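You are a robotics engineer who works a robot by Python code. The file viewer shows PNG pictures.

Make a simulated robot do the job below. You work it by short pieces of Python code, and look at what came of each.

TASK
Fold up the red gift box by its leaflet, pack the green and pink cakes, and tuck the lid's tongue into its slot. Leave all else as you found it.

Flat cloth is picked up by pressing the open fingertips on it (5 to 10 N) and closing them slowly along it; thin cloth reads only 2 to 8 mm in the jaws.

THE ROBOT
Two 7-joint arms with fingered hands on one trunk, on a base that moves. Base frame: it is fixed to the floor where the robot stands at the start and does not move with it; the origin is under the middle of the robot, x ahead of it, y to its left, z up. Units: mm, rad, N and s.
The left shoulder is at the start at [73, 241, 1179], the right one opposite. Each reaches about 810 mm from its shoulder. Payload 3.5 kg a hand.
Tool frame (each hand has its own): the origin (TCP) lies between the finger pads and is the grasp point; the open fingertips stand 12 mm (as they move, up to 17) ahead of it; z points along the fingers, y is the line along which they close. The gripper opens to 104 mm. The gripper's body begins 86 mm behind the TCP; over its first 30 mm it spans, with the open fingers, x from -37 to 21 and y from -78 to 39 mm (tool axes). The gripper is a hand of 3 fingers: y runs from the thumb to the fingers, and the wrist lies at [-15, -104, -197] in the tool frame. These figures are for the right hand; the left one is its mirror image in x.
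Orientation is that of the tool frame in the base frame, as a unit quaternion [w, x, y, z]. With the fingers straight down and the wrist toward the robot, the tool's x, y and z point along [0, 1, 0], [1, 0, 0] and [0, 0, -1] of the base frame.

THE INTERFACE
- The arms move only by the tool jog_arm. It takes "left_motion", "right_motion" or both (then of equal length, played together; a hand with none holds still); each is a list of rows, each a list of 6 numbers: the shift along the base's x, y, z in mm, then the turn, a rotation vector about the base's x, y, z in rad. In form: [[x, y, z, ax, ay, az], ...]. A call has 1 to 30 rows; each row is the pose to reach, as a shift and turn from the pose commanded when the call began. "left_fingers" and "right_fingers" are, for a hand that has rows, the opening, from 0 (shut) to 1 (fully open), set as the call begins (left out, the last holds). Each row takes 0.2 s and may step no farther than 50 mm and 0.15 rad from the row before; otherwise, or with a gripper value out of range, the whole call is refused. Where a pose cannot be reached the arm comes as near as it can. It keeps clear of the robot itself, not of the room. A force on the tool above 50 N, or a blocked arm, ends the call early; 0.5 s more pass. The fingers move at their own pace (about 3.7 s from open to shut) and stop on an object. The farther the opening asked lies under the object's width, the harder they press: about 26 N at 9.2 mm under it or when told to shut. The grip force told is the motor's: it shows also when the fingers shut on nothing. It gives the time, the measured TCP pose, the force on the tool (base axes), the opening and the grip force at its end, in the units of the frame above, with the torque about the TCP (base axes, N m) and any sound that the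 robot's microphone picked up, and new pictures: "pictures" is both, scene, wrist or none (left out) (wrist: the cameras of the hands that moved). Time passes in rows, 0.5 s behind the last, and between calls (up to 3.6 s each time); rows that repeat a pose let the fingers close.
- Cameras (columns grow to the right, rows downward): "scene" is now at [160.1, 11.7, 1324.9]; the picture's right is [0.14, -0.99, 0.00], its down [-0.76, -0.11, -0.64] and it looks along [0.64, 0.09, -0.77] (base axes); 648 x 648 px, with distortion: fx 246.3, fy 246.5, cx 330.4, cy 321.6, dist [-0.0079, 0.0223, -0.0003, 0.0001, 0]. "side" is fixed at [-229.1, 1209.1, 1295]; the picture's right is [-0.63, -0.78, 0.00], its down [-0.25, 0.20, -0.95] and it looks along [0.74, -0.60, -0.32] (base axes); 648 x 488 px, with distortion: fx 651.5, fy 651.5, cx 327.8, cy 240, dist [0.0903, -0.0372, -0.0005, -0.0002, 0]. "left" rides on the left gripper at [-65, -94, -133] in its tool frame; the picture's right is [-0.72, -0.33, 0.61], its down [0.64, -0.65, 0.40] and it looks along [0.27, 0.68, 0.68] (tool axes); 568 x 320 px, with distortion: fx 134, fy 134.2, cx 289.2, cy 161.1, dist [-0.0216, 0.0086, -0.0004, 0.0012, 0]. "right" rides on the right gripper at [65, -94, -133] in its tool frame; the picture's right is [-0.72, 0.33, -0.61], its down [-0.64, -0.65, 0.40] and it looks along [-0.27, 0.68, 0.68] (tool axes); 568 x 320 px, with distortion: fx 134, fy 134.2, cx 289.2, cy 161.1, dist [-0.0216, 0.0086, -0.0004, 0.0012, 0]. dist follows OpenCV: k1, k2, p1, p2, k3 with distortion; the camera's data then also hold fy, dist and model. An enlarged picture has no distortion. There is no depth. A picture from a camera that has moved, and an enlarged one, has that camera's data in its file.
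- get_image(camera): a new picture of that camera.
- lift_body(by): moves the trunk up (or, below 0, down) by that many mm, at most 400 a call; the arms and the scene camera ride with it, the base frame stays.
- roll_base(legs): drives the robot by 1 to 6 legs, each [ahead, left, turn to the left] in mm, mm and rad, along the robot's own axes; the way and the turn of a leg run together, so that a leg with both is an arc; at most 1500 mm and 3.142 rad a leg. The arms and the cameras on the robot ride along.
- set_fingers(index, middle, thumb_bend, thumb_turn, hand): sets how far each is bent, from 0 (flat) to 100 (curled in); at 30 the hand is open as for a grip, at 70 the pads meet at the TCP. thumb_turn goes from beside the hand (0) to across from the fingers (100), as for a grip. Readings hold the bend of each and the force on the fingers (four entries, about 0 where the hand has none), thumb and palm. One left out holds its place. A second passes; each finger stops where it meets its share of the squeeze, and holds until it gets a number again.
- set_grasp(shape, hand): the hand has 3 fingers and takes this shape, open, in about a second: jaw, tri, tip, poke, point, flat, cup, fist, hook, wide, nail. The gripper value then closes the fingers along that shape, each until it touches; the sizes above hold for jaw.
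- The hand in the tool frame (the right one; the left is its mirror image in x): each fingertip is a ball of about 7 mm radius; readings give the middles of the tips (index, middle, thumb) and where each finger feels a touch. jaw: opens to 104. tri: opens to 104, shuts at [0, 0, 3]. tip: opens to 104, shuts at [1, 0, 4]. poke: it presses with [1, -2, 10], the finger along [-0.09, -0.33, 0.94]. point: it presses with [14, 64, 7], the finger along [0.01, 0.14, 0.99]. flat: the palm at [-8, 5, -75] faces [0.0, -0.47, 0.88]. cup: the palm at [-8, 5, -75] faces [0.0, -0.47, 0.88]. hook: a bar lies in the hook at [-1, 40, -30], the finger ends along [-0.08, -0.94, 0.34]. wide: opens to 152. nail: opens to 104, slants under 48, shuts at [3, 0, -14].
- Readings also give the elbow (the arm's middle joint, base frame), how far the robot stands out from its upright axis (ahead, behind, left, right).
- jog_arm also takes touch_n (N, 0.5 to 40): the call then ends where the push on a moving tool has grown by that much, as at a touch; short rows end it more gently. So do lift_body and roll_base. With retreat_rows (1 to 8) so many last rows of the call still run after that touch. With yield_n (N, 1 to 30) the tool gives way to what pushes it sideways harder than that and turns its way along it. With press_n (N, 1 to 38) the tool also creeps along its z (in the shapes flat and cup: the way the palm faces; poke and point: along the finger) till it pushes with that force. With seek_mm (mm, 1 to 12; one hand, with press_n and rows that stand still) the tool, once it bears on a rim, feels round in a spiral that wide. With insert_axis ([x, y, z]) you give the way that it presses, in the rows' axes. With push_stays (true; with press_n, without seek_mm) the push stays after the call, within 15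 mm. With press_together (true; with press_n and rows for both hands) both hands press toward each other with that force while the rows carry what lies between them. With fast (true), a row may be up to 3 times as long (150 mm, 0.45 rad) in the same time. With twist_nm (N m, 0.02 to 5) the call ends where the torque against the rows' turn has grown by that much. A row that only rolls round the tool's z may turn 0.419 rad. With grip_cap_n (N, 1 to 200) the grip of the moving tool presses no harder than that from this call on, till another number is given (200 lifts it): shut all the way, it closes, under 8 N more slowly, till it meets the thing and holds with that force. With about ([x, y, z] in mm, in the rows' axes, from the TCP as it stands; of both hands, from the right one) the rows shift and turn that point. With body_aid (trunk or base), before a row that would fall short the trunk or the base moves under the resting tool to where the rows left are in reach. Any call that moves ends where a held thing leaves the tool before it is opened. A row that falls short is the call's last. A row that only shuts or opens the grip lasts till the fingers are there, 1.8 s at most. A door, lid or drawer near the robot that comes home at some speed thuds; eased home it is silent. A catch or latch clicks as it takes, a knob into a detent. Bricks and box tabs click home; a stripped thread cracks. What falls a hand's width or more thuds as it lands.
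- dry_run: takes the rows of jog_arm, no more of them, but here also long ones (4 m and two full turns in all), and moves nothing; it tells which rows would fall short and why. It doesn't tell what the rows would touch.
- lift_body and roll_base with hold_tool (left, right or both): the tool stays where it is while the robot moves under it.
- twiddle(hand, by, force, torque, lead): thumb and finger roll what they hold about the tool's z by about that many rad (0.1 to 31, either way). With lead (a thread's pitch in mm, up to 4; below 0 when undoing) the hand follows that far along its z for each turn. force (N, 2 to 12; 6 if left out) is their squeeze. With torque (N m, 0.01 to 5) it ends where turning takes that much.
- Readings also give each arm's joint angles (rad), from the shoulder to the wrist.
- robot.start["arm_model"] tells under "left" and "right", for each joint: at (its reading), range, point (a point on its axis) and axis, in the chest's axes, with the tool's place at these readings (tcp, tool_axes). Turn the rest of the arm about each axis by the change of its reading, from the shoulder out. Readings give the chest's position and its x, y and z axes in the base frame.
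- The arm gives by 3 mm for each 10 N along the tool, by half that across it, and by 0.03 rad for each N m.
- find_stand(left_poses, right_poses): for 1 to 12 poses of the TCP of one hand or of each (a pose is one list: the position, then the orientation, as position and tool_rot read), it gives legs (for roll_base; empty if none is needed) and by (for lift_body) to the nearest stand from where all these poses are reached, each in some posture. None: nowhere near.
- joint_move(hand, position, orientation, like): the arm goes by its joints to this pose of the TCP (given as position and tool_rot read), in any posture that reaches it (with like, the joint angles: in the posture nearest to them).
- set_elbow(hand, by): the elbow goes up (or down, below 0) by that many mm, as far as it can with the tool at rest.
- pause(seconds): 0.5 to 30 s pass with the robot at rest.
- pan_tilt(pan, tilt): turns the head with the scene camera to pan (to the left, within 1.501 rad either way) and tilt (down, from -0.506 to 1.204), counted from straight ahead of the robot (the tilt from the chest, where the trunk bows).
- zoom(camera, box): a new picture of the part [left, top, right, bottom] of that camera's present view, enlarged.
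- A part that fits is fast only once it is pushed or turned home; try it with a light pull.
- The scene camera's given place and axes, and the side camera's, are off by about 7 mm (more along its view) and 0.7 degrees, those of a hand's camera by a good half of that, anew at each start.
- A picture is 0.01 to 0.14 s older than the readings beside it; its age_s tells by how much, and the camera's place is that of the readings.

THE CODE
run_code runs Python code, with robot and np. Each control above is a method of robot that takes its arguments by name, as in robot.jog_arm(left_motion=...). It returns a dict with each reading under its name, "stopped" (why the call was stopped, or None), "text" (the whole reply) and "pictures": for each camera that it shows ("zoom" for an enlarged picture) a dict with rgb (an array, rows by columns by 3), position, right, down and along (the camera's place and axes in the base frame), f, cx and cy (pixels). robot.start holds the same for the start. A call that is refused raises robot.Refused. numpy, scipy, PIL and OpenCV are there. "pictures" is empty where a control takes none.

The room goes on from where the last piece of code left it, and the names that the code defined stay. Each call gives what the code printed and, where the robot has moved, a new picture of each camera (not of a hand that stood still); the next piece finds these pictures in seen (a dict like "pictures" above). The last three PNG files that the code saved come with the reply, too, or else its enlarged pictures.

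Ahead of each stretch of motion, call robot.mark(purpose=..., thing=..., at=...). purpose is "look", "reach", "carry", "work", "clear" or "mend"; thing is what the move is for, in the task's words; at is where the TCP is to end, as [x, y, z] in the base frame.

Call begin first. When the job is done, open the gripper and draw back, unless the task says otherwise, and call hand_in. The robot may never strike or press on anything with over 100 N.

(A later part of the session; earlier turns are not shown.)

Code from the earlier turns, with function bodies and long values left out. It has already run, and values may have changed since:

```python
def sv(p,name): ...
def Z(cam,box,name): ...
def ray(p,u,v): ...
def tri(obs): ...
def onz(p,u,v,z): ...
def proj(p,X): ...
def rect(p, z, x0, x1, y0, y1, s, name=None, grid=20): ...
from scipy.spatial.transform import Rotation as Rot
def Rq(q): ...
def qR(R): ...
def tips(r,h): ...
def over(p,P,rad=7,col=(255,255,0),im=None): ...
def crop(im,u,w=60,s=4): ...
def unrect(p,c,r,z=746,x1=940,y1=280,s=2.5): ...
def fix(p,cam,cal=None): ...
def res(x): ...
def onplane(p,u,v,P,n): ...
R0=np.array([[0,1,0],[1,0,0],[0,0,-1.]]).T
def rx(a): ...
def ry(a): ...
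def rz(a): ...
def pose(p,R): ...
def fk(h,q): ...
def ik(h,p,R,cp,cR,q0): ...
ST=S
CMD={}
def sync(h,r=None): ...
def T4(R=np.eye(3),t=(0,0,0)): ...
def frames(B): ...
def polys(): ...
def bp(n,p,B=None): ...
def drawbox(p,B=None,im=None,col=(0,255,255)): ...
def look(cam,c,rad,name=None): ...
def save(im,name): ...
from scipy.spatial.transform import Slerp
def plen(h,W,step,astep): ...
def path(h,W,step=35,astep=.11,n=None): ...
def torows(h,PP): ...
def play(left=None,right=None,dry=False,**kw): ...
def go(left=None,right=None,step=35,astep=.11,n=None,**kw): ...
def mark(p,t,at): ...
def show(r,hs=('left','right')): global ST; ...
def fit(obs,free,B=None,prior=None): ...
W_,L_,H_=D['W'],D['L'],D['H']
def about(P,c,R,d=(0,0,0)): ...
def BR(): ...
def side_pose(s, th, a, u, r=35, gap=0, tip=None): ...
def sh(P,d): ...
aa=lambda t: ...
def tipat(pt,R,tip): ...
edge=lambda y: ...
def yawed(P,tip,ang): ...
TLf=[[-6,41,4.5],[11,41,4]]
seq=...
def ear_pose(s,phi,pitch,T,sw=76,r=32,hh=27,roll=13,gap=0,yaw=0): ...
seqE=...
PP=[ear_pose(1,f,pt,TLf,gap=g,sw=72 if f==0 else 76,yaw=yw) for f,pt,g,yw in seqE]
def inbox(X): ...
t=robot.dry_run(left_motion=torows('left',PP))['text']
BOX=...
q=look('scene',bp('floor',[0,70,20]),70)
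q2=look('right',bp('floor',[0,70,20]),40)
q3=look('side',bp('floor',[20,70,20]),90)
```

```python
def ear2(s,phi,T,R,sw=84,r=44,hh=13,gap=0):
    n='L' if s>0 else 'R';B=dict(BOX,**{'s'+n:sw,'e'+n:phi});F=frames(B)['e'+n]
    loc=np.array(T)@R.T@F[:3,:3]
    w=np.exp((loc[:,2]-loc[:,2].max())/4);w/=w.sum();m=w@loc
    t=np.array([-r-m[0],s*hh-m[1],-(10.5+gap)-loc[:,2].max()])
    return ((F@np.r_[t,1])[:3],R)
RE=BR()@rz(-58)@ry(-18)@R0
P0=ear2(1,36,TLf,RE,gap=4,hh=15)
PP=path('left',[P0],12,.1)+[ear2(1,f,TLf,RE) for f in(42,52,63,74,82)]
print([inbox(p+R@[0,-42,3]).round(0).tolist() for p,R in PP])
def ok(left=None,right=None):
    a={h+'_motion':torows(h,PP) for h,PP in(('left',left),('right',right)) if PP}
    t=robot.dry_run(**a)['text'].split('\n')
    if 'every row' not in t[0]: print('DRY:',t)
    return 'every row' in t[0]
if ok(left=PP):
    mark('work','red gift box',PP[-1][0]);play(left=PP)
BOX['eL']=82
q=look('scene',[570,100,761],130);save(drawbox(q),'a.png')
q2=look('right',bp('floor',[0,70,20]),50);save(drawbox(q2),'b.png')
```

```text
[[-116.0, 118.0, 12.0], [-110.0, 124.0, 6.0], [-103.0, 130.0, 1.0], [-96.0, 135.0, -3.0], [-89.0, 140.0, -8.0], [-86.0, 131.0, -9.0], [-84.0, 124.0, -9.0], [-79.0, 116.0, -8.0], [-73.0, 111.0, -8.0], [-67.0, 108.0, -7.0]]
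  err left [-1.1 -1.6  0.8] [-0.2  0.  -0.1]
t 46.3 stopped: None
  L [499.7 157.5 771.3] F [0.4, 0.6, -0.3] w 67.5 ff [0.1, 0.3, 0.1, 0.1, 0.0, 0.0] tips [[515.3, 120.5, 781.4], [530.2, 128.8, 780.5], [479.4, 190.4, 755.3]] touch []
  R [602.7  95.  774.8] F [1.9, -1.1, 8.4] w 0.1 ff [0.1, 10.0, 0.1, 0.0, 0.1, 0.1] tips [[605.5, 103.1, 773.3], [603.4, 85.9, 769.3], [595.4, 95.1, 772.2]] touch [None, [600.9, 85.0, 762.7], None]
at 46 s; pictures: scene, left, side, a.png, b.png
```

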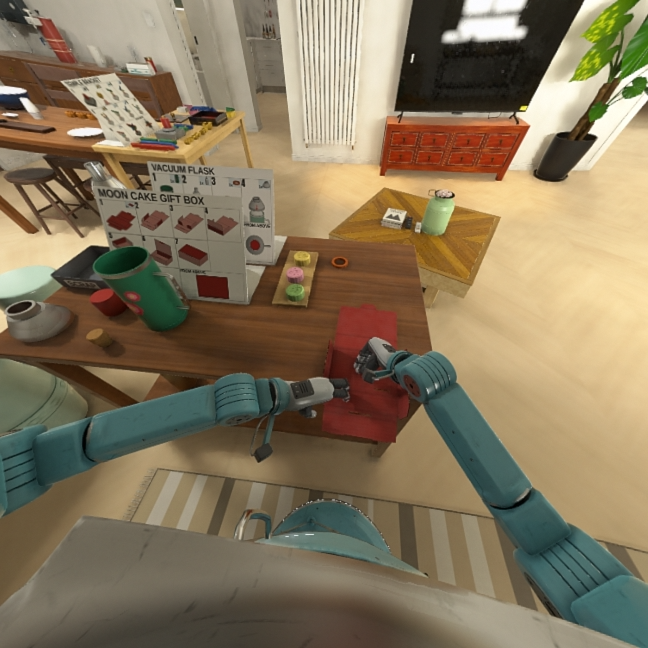

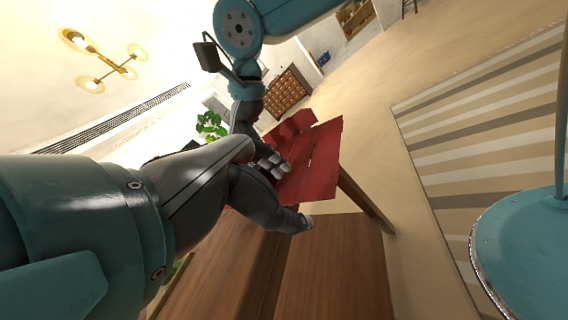

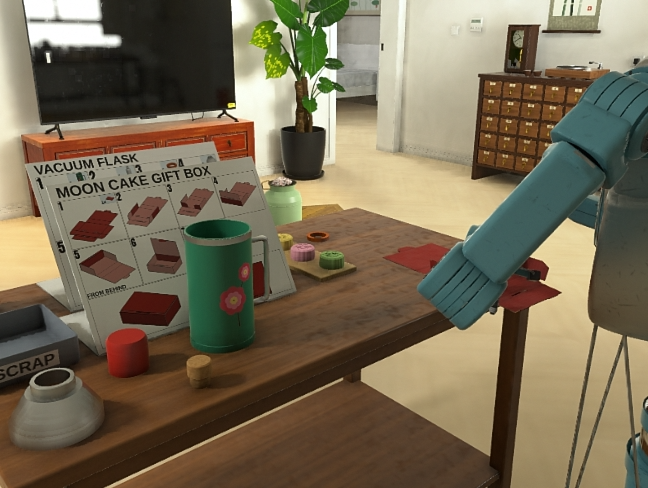

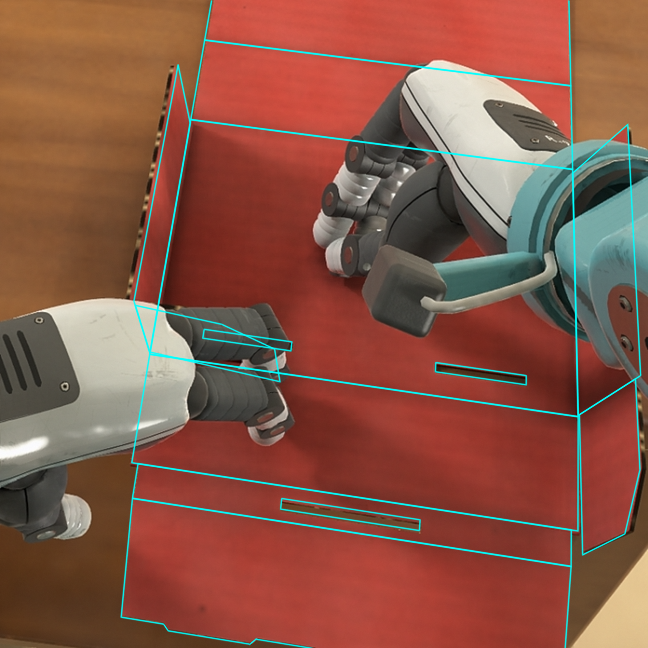

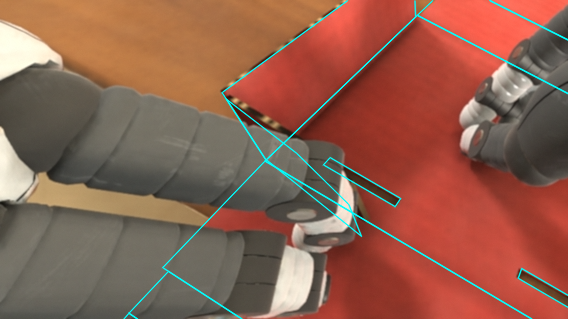

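```python
RE2=BR()@rz(-50)@ry(-13)@R0
Ri=lambda s:Slerp([0,1],Rot.from_matrix([RE,RE2]))(s).as_matrix()
PP=[ear2(1,f,TLf,Ri(min(1,(i+1)/5)),r=41,sw=82) for i,f in enumerate((89,96,103,110,117,124,130,135))]
print([inbox(p+R@[0,-42,3]).round(0).tolist() for p,R in PP])
if ok(left=PP):
    mark('work','red gift box',PP[-1][0]);play(left=PP,touch_n=3)
BOX['eL']=135
q=look('scene',[570,100,761],130);save(drawbox(q),'a.png')
q2=look('right',bp('floor',[0,70,20]),50);save(drawbox(q2),'b.png')
```

```text
[[-64.0, 108.0, -5.0], [-61.0, 106.0, -3.0], [-58.0, 104.0, -2.0], [-54.0, 103.0, -0.0], [-51.0, 103.0, 1.0], [-46.0, 104.0, 1.0], [-42.0, 106.0, 1.0], [-38.0, 107.0, 0.0]]
  err left [-0.5 -1.1 -0.5] [-0.2 -0.  -0.1]
t 48.4 stopped: None
  L [534.3 159.7 774.1] F [0.2, 0.2, 0.0] w 67.5 ff [0.0, 0.3, 0.0, 0.0, 0.1, 0.1] tips [[555.4, 124.7, 780.7], [568.9, 135.0, 779.8], [508.8, 190.4, 761.5]] touch [None, [575.3, 139.0, 777.9], None]
  R [602.6  95.  774.8] F [0.9, -0.7, 9.6] w 0.1 ff [0.0, 10.0, 0.0, 0.0, 0.1, 0.0] tips [[605.4, 103.1, 773.3], [603.3, 85.9, 769.3], [595.3, 95.1, 772.2]] touch [None, [600.7, 84.9, 762.7], None]
at 49 s; pictures: scene, left, side, a.png, b.png
```

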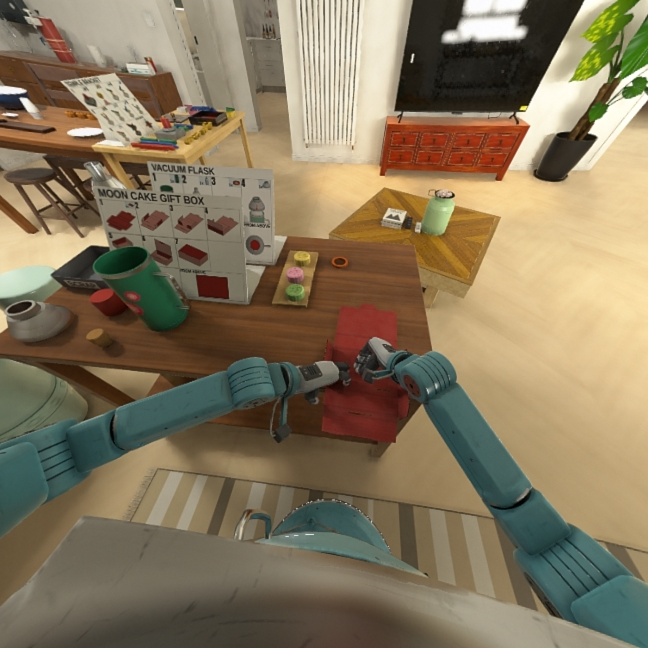

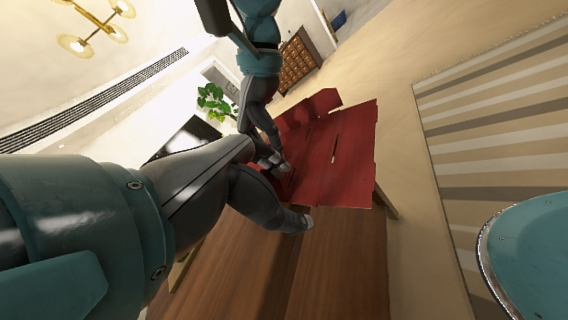

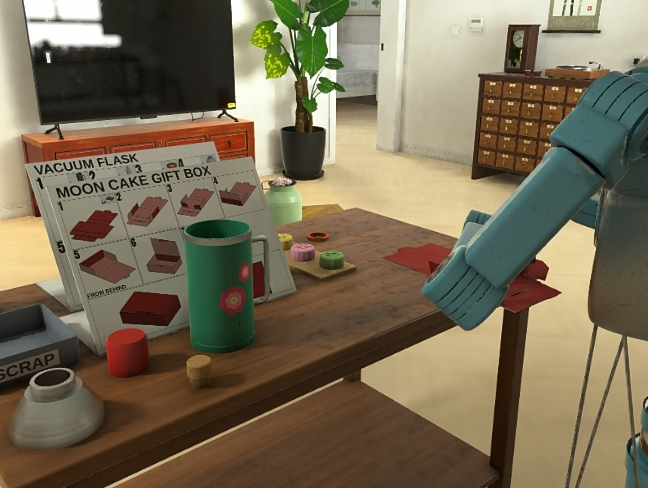

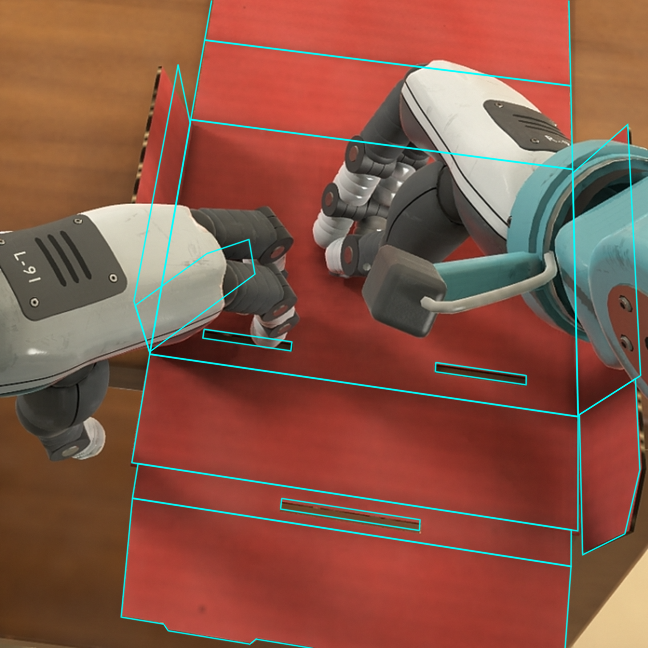

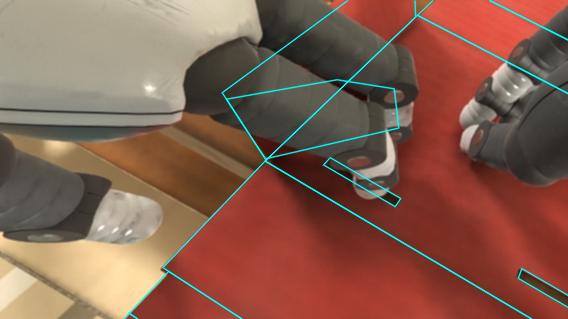

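```python
PP=[ear2(1,f,TLf,RE2,r=41,sw=82,hh=h) for f,h in((138,13),(138,13),(130,13),(117,14),(103,16),(90,22),(80,36),(76,55))]
mark('clear','red gift box',PP[-1][0]);play(left=PP)
BOX['eL']=85
q=look('scene',[570,100,761],130);save(drawbox(q),'a.png')
q2=look('right',bp('floor',[0,70,20]),50);save(drawbox(q2),'b.png')
q3=look('left',bp('floor',[0,60,20]),50);save(drawbox(q3),'c.png')
```

```text
err left [-1.8 -1.4 -1.2] [-0.2 -0.1 -0. ]
t 50.5 stopped: None
  L [491.5 165.6 815.1] F [0.2, -0.2, -1.0] w 67.6 ff [0.1, 0.0, 0.0, 0.1, 0.0, 0.1] tips [[512.6, 130.6, 821.7], [526.1, 140.9, 820.8], [466.1, 196.3, 802.5]] touch []
  R [602.6  95.  774.8] F [2.4, -0.2, 8.9] w 0.1 ff [0.0, 10.2, 0.0, 0.0, 0.0, 0.0] tips [[605.4, 103.1, 773.3], [603.3, 85.9, 769.3], [595.3, 95.1, 772.2]] touch [None, [600.3, 84.3, 762.3], None]
at 51 s; pictures: scene, left, side, a.png, b.png, c.png
```

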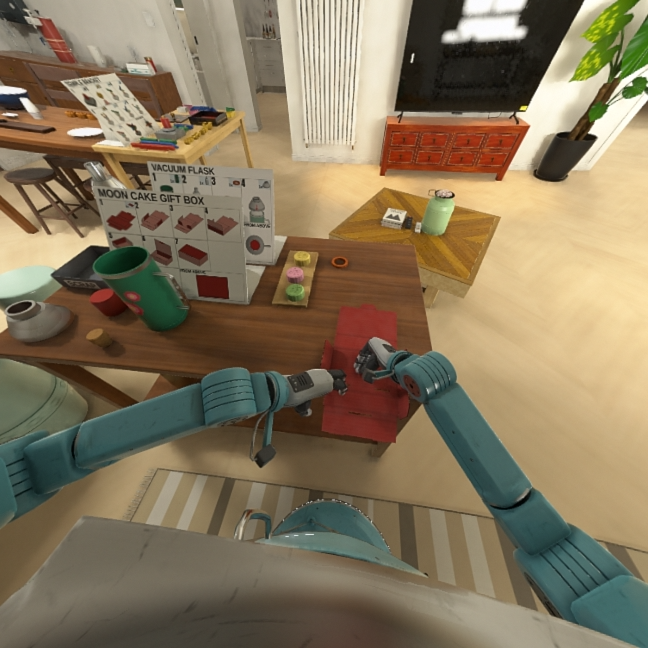

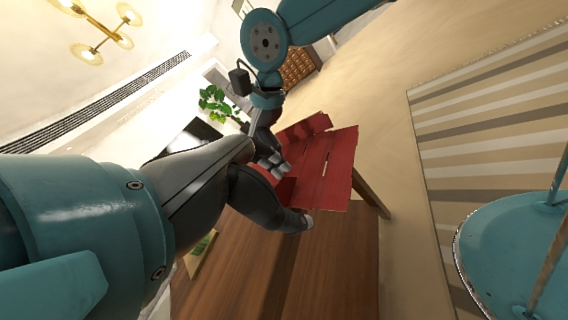

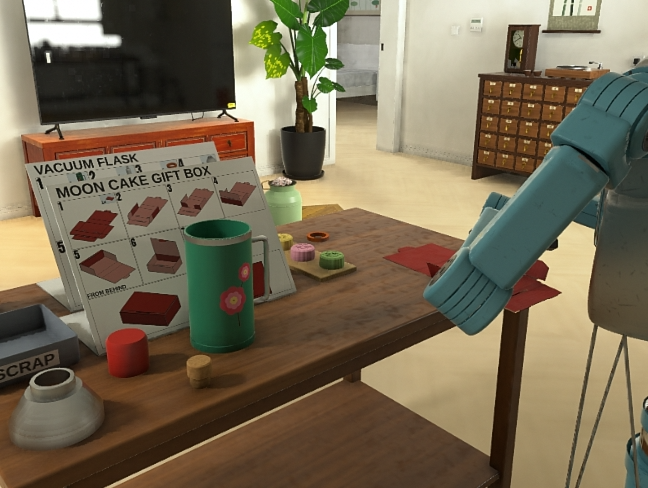

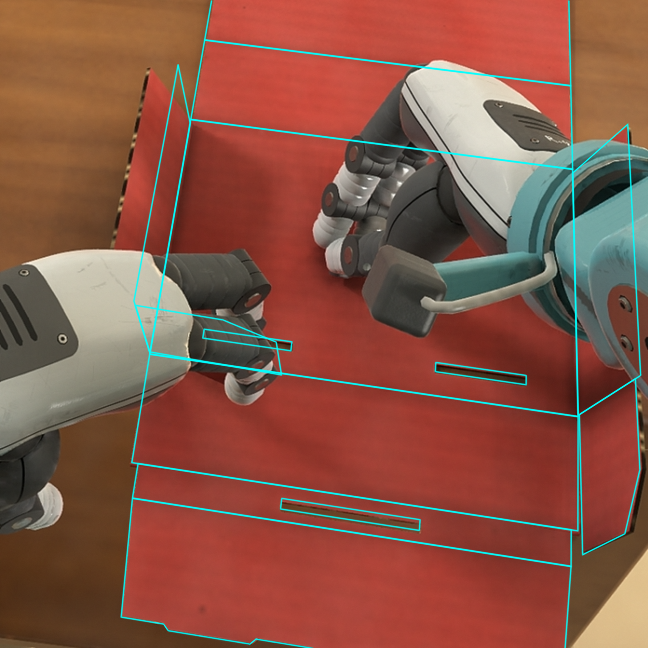

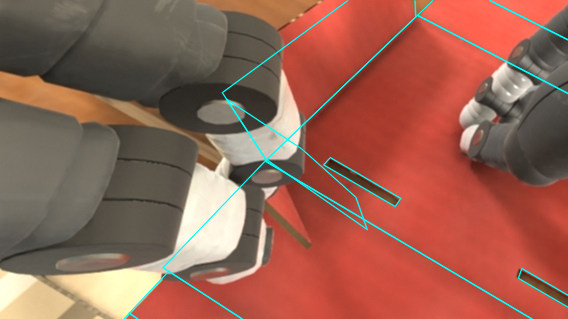

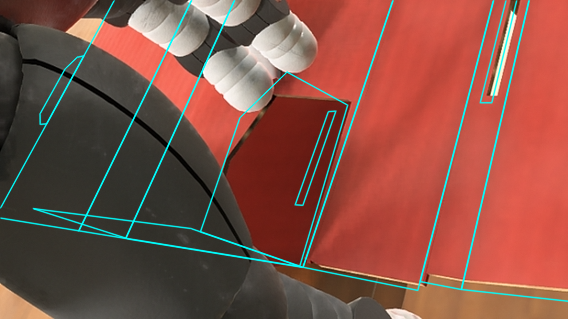

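```python
BOX=fit([(q,'sL',(L_-2,H_),(150,68)),(q2,'eL',(-55,1),(310,244)),(q3,'eL',(-55,1),(349,101)),(q3,'eL',(-55,30),(274,96))],['sL','eL'],dict(BOX,sL=66,eL=75))
TRf=[[6.3,41,4.5],[-11,41,4]]
LW=BR()@rz(-80)@ry(6)@R0
pw=bp('floor',[86,84,27])
p,R=CMD['left']
WL=[(p+[8,6,22],R),(bp('floor',[30,86,78]),BR()@rz(-68)@R0),(pw+[-4,0,35],LW),(pw,LW)]
RE=BR()@rz(55)@ry(-18)@R0;REa=BR()@rx(14)@rz(55)@ry(-18)@R0
E0=ear2(-1,0,TRf,REa,sw=71,r=42,hh=15,gap=7)
p,R=CMD['right']
WR=[(p+[0,-3,35],R),(p+[-15,-35,75],BR()@rz(15)@rx(20)@R0),sh(E0,[15,-12,70]),sh(E0,[0,-14,28]),E0]
n=16;PL_=path('left',WL,25,.11,n);PR_=path('right',WR,25,.11,n)
print(np.abs(np.diff(np.array(torows('right',PR_)),axis=0)).max(0))
if ok(PL_,PR_):
    mark('reach','red gift box',E0[0]);play(PL_,PR_,right_fingers=.65)
print(ST['left_joint angles'],ST['right_joint angles'],ST['left_elbow'])
q=look('scene',[570,80,761],150);save(drawbox(q),'a.png')
q3=look('left',bp('floor',[50,70,20]),70);save(drawbox(q3),'c.png')
```

```text
{'sL': 65.2, 'eL': 67.9} res [-0.8 -1.1  0.9  1.4 -1.   0.8  0.2  0.1]
[11.46385375 20.10147838 23.07638074  0.03469335  0.06882006  0.06915552]
  err left [-1.7 -1.7 -1.7] [-0.1  0.1  0.3]
  err right [-1.6 -1.   0.7] [ 0.3 -0.  -0.3]
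t 54.5 stopped: None
  L [631.7 166.4 787.3] F [-0.4, -0.6, -0.5] w 67.6 ff [0.0, 0.0, 0.0, 0.1, 0.1, 0.0] tips [[632.7, 125.6, 780.4], [649.5, 128.2, 779.3], [624.5, 207.6, 788.4]] touch []
  R [484.6 -58.  754.1] F [-0.5, -0.4, -0.3] w 66.3 ff [0.1, 0.0, 0.1, 0.0, 0.1, 0.1] tips [[502.7, -24.6, 770.9], [516.6, -34.4, 769.3], [462.1, -83.9, 730.4]] touch []
[1.031, 0.408, -1.115, 1.417, 1.236, -1.136, -0.607] [-0.112, 0.869, -0.424, 1.913, 1.908, -0.449, -1.283] [433.1, 445.7, 1007.3]
at 55 s; pictures: scene, right, left, side, a.png, c.png
```

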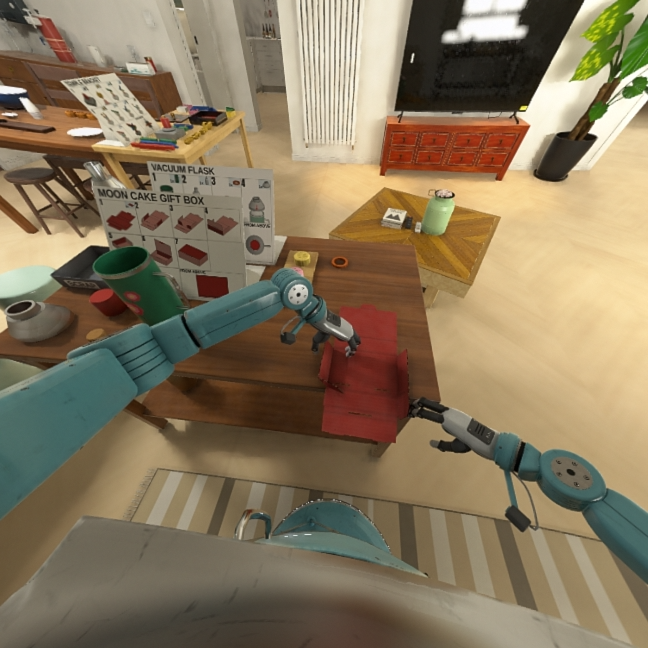

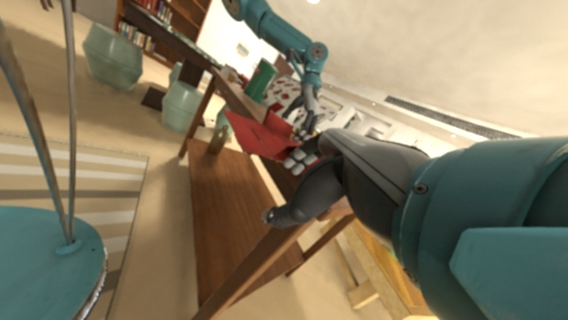

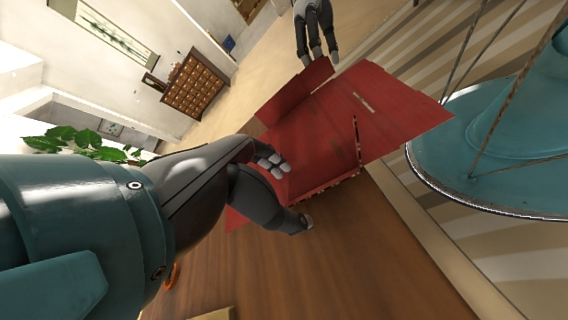

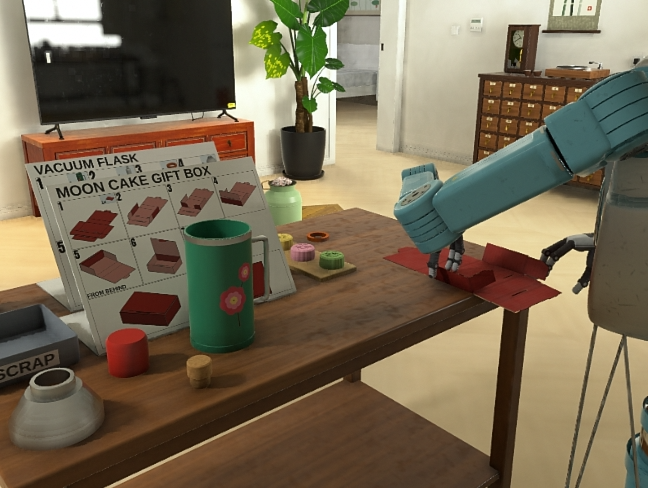

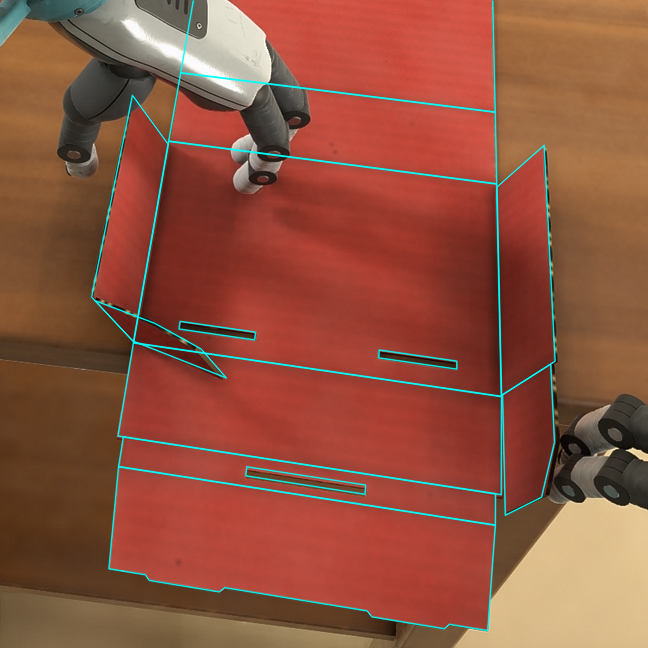

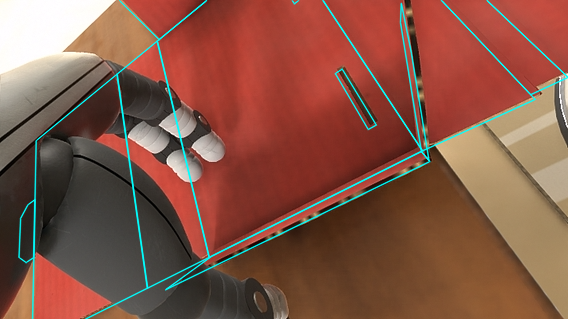

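```python
p,R=CMD['left']
PP=[(p+d,R) for d in([-5,-3,-2],[-9,-6,-5],[-10,-7,-8],[-10,-7,-11],[-10,-7,-13],[-10,-7,-14.5])]
mark('reach','red gift box',PP[-1][0]);play(left=PP);print(ST['left_bend'],ST['left_fingertips'])
if ST['left_force'][2]>7:
    mark('work','red gift box',PP[-1][0])
    show(robot.set_fingers(thumb_bend=56,hand='left'));print(ST['left_bend'],ST['left_fingertips'])
q=look('scene',[570,80,761],150);save(drawbox(q),'a.png')
q3=look('left',bp('floor',[50,70,20]),70);save(drawbox(q3),'c.png')
```

```text
err left [-1.4 -3.1  3.6] [-0.7 -0.2  0.3]
t 56.3 stopped: None
  L [622.  158.  778.1] F [-0.3, 1.4, 6.7] w 67.8 ff [5.7, 0.9, 0.0, 0.1, 0.0, 0.0] tips [[622.6, 117.7, 770.6], [639.8, 121.3, 770.8], [614.8, 199.2, 778.8]] touch [[619.5, 115.3, 763.5], [636.2, 121.2, 762.3], None]
  R [484.3 -58.  754.2] F [0.3, -0.7, -0.3] w 66.3 ff [0.1, 0.1, 0.0, 0.0, 0.1, 0.0] tips [[502.3, -24.6, 770.9], [516.3, -34.4, 769.4], [461.9, -84.0, 730.5]] touch []
[44.0, 45.0, 44.0, 99.0] [[-6.5, 40.3, 3.8], [11.1, 39.8, 3.7], [0.1, -41.7, 3.2]]
at 56 s; pictures: scene, left, side, a.png, c.png
```

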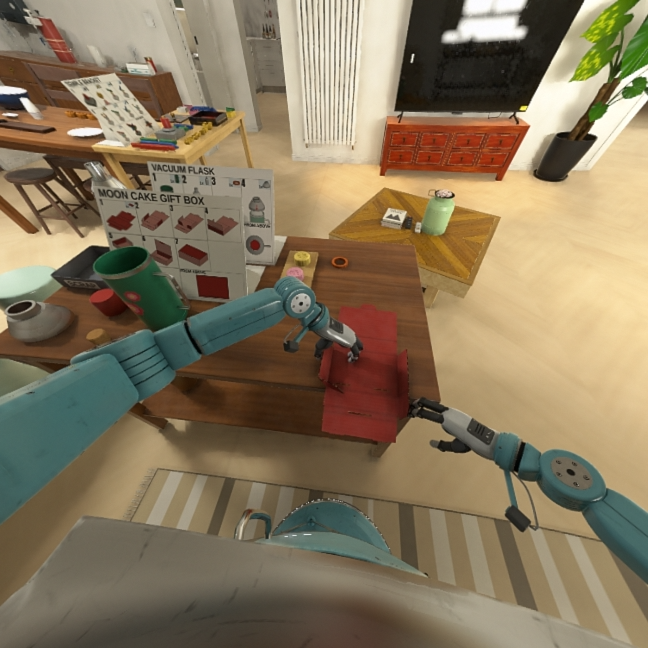

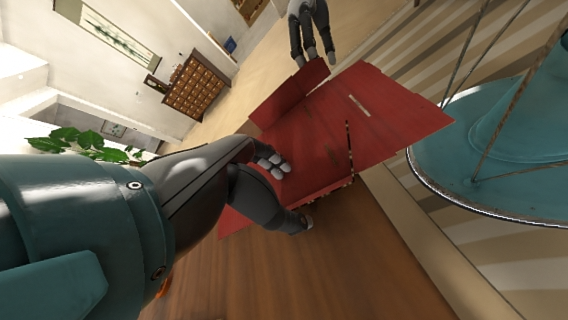

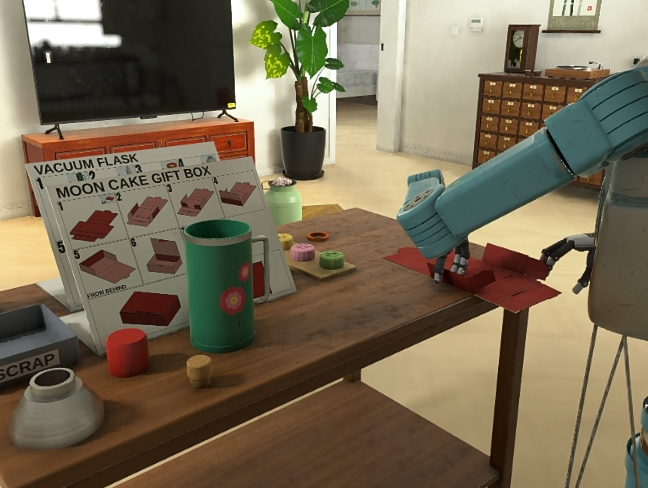

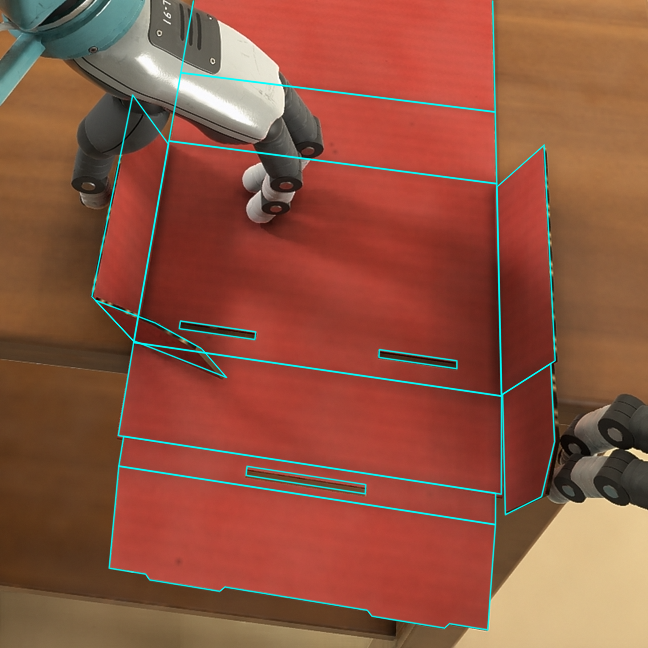

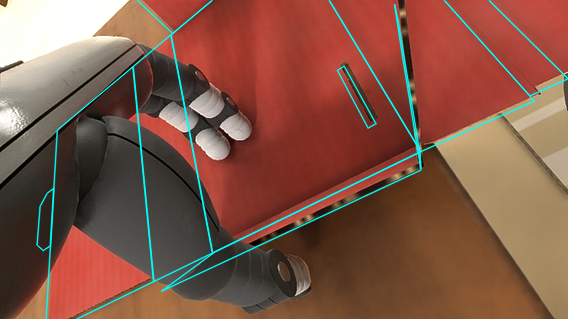

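```python
p,R=CMD['left']
mark('work','red gift box',p)
play(left=[(p+[0,0,-1.7],R),(p+[0,0,-3.4],R)])
show(robot.set_fingers(thumb_bend=57,hand='left'));print(ST['left_bend'],ST['left_fingertips'])
BOX['sL']=85
q=look('scene',[570,80,761],150);save(drawbox(q),'a.png')
q3=look('left',bp('floor',[50,70,20]),70);save(drawbox(q3),'c.png')
```

```text
err left [-0.9 -2.5  5.8] [-1.3 -0.3  0. ]
t 57.1 stopped: None
  L [622.5 158.6 776.9] F [-0.6, 0.0, 11.3] w 66.9 ff [5.8, 5.8, 0.0, 0.1, 0.0, 0.1] tips [[623.7, 118.8, 769.8], [640.4, 121.1, 770.1], [615.4, 199.8, 777.1]] touch [[620.0, 115.5, 762.3], [636.3, 121.3, 762.0], None]
  R [484.1 -58.  754.2] F [0.4, 0.0, -0.2] w 66.3 ff [0.0, 0.0, 0.0, 0.1, 0.1, 0.0] tips [[502.1, -24.6, 770.9], [516.1, -34.4, 769.4], [461.7, -84.0, 730.5]] touch []
t 58.4 stopped: None left_mean force=[-1.84, 1.76, 11.9] right_mean force=[0.0, 0.03, -0.16]
  L [622.6 159.  776.7] F [-1.4, 2.4, 11.5] w 52.2 ff [6.7, 4.8, 0.0, 0.1, 0.1, 0.0] tips [[623.7, 117.9, 769.5], [640.4, 120.3, 770.3], [617.0, 184.7, 777.1]] touch [[620.1, 114.7, 762.5], [636.6, 122.1, 763.0], None]
  R [485.4 -56.3 753.4] F [-0.9, -0.2, 1.3] w 66.3 ff [0.0, 0.0, 0.0, 0.1, 0.1, 0.0] tips [[503.4, -22.9, 770.1], [517.4, -32.7, 768.6], [463.0, -82.3, 729.7]] touch []
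[44.0, 44.0, 54.0, 100.0] [[-5.8, 41.2, 3.8], [11.1, 41.5, 3.0], [-1.2, -26.2, 1.7]]
at 59 s; pictures: scene, left, side, a.png, c.png
```

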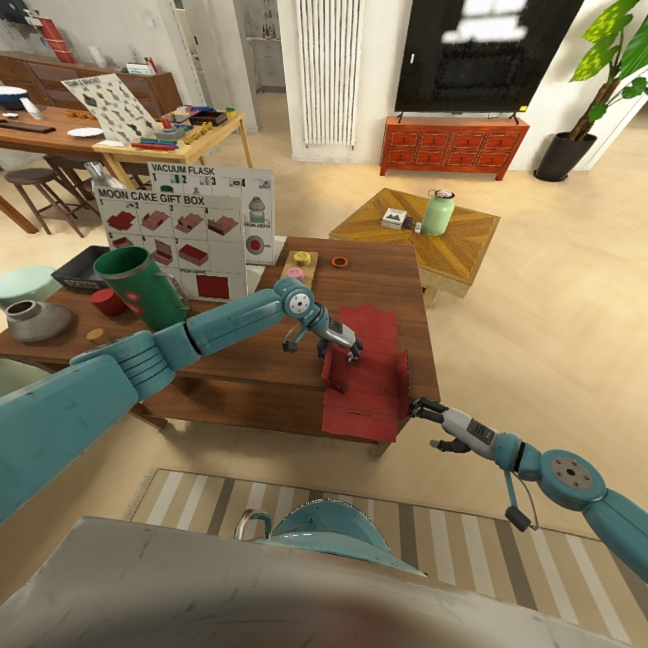

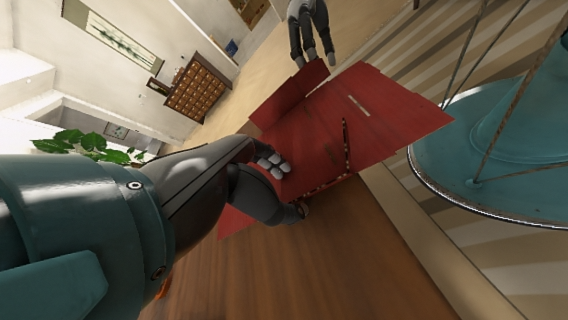

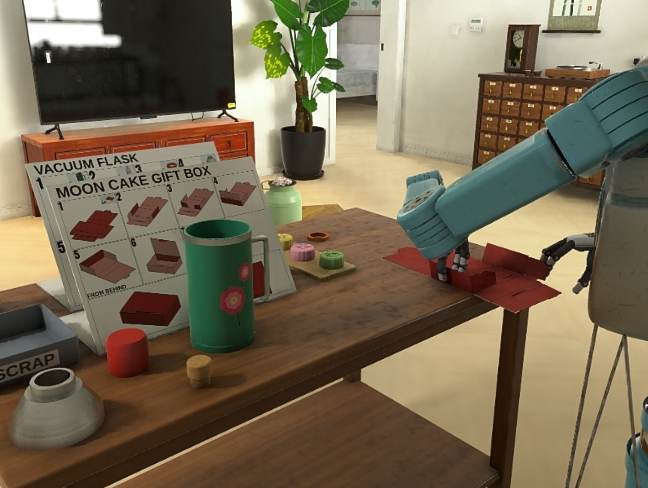

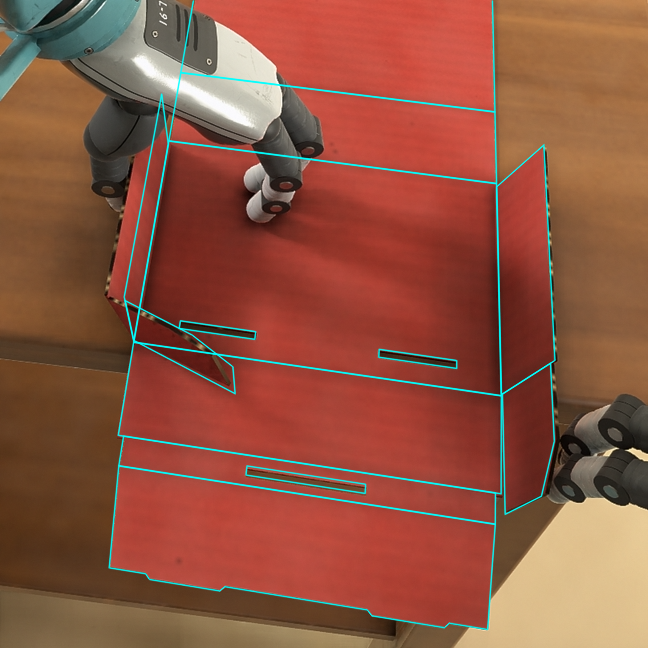

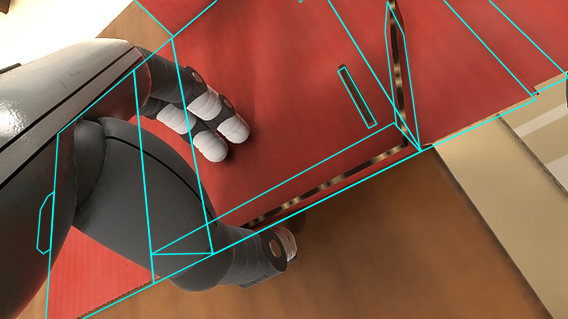

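```python
Rs=lambda A,B,s:Slerp([0,1],Rot.from_matrix([A,B]))(float(np.clip(s,0,1))).as_matrix()
PP=[ear2(-1,f,TRf,Rs(REa,RE,f/60),sw=72+min(f,30)/10,r=42,hh=14) for f in(0,7,16,27,39,50)]
print([inbox(p+R@[0,-42,3]).round(0).tolist() for p,R in PP],[inbox(p+R@TRf[1]).round(0).tolist() for p,R in PP])
if ok(right=PP):
    mark('work','red gift box',PP[-1][0]);play(right=PP)
print(ST['left_bend'],ST['left_fingertips'])
BOX.update(eR=50,sL=78)
q=look('scene',[570,80,761],150);save(drawbox(q),'a.png')
q3=look('left',bp('floor',[0,-70,20]),70);save(drawbox(q3),'c.png')
```

```text
[[-83.0, -162.0, -30.0], [-85.0, -157.0, -27.0], [-86.0, -151.0, -22.0], [-87.0, -143.0, -17.0], [-88.0, -133.0, -12.0], [-86.0, -126.0, -7.0]] [[-28.0, -111.0, 8.0], [-30.0, -105.0, 10.0], [-32.0, -98.0, 12.0], [-33.0, -88.0, 15.0], [-33.0, -77.0, 18.0], [-32.0, -69.0, 20.0]]
  err right [-0.  -1.2 -0.1] [ 0.2  0.1 -0.2]
t 60.8 stopped: None
  L [623.  158.6 776.7] F [-2.3, 1.1, 12.1] w 52.3 ff [6.8, 5.0, 0.0, 0.0, 0.3, 0.0] tips [[623.7, 118.7, 769.6], [640.3, 121.1, 770.2], [617.7, 185.5, 773.8]] touch [[619.8, 115.1, 762.2], [637.3, 121.2, 762.4], None]
  R [482.8 -11.7 771.9] F [-0.4, 0.1, 0.6] w 67.6 ff [0.1, 0.5, 0.1, 0.0, 0.0, 0.0] tips [[500.8, 24.4, 781.5], [514.8, 14.5, 781.9], [460.3, -41.9, 754.0]] touch [None, [525.4, 24.9, 798.5], None]
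[45.0, 45.0, 52.0, 100.0] [[-6.0, 39.9, 3.8], [10.8, 40.3, 3.2], [-0.7, -27.1, 5.1]]
at 61 s; pictures: scene, right, side, a.png, c.png
```

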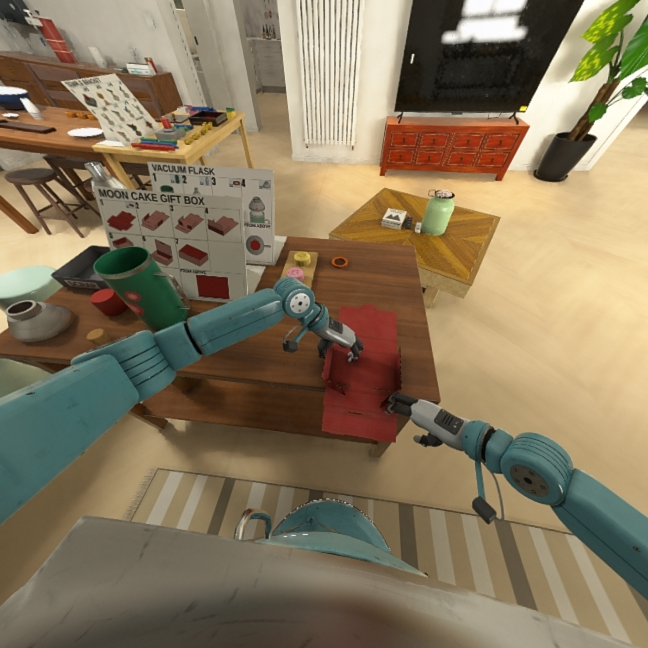

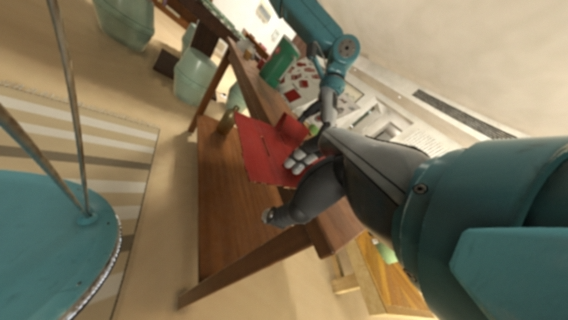

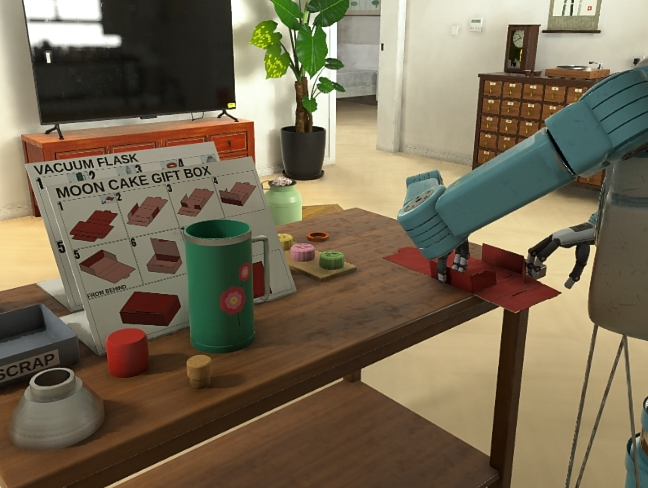

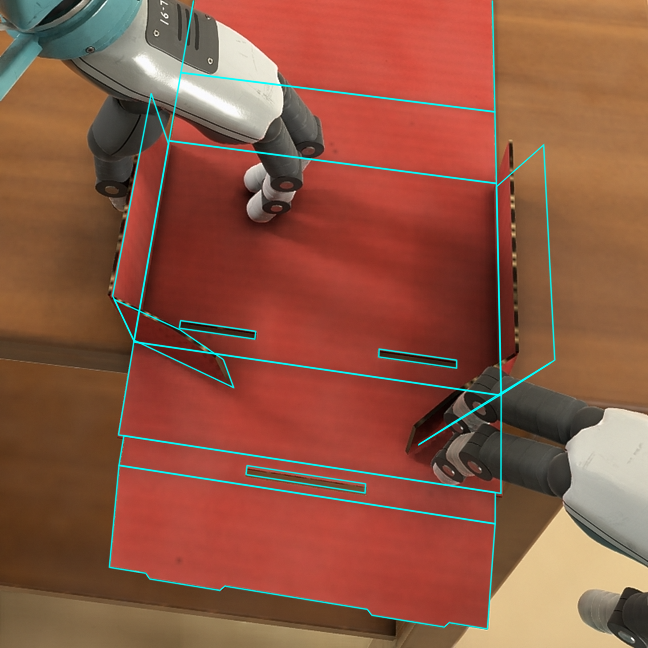

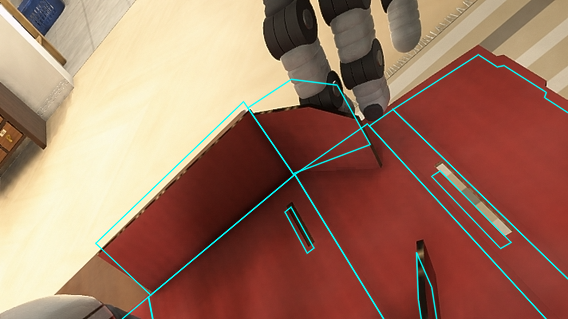

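```python
RE2=BR()@rz(48)@ry(-13)@R0
seq=((54,41,18,82),(61,43,20,82),(70,44,20,82),(79,44,19,82),(88,43,18,82),(97,42,17,82),(106,41,16,82),(115,41,15,82),(123,41,14,82),(130,41,14,82),(135,41,14,82))
PP=[ear2(-1,f,TRf,Rs(RE,RE2,(f-75)/45),sw=sw,r=r_,hh=h) for f,r_,h,sw in seq]
print([inbox(p+R@[0,-42,3]).round(0).tolist() for p,R in PP],[inbox(p+R@TRf[1]).round(0).tolist() for p,R in PP])
if ok(right=PP):
    mark('work','red gift box',PP[-1][0]);play(right=PP,touch_n=3)
BOX.update(eR=135,sR=78)
q=look('scene',[570,80,761],150);save(drawbox(q),'a.png')
q3=look('left',bp('floor',[0,-70,20]),70);save(drawbox(q3),'c.png')
```

```text
[[-85.0, -124.0, -3.0], [-83.0, -117.0, -0.0], [-79.0, -112.0, 0.0], [-73.0, -107.0, 0.0], [-68.0, -104.0, 1.0], [-63.0, -103.0, 2.0], [-58.0, -102.0, 2.0], [-53.0, -101.0, 2.0], [-48.0, -102.0, 2.0], [-44.0, -104.0, 2.0], [-40.0, -105.0, 1.0]] [[-30.0, -65.0, 22.0], [-29.0, -59.0, 24.0], [-24.0, -53.0, 25.0], [-18.0, -49.0, 25.0], [-11.0, -47.0, 24.0], [-5.0, -47.0, 23.0], [2.0, -47.0, 22.0], [8.0, -47.0, 21.0], [14.0, -49.0, 19.0], [19.0, -51.0, 19.0], [22.0, -52.0, 19.0]]
  err right [-0.   1.2  0.2] [-0.  -0.1 -0.1]
t 64.0 stopped: None
  L [623.  158.6 776.7] F [-2.9, 1.7, 11.9] w 52.5 ff [6.8, 4.9, 0.0, 0.0, 0.3, 0.0] tips [[623.7, 118.7, 769.6], [640.3, 121.1, 770.2], [617.7, 185.5, 773.8]] touch [[619.8, 115.3, 762.2], [637.6, 121.2, 762.6], None]
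  R [533.5  10.2 775.8] F [-0.7, 1.0, 0.3] w 67.1 ff [0.0, 0.2, 0.1, 0.1, 0.0, 0.0] tips [[556.1, 44.7, 780.3], [568.9, 33.2, 781.2], [506.6, -18.8, 762.6]] touch []
at 64 s; pictures: scene, right, side, a.png, c.png
```

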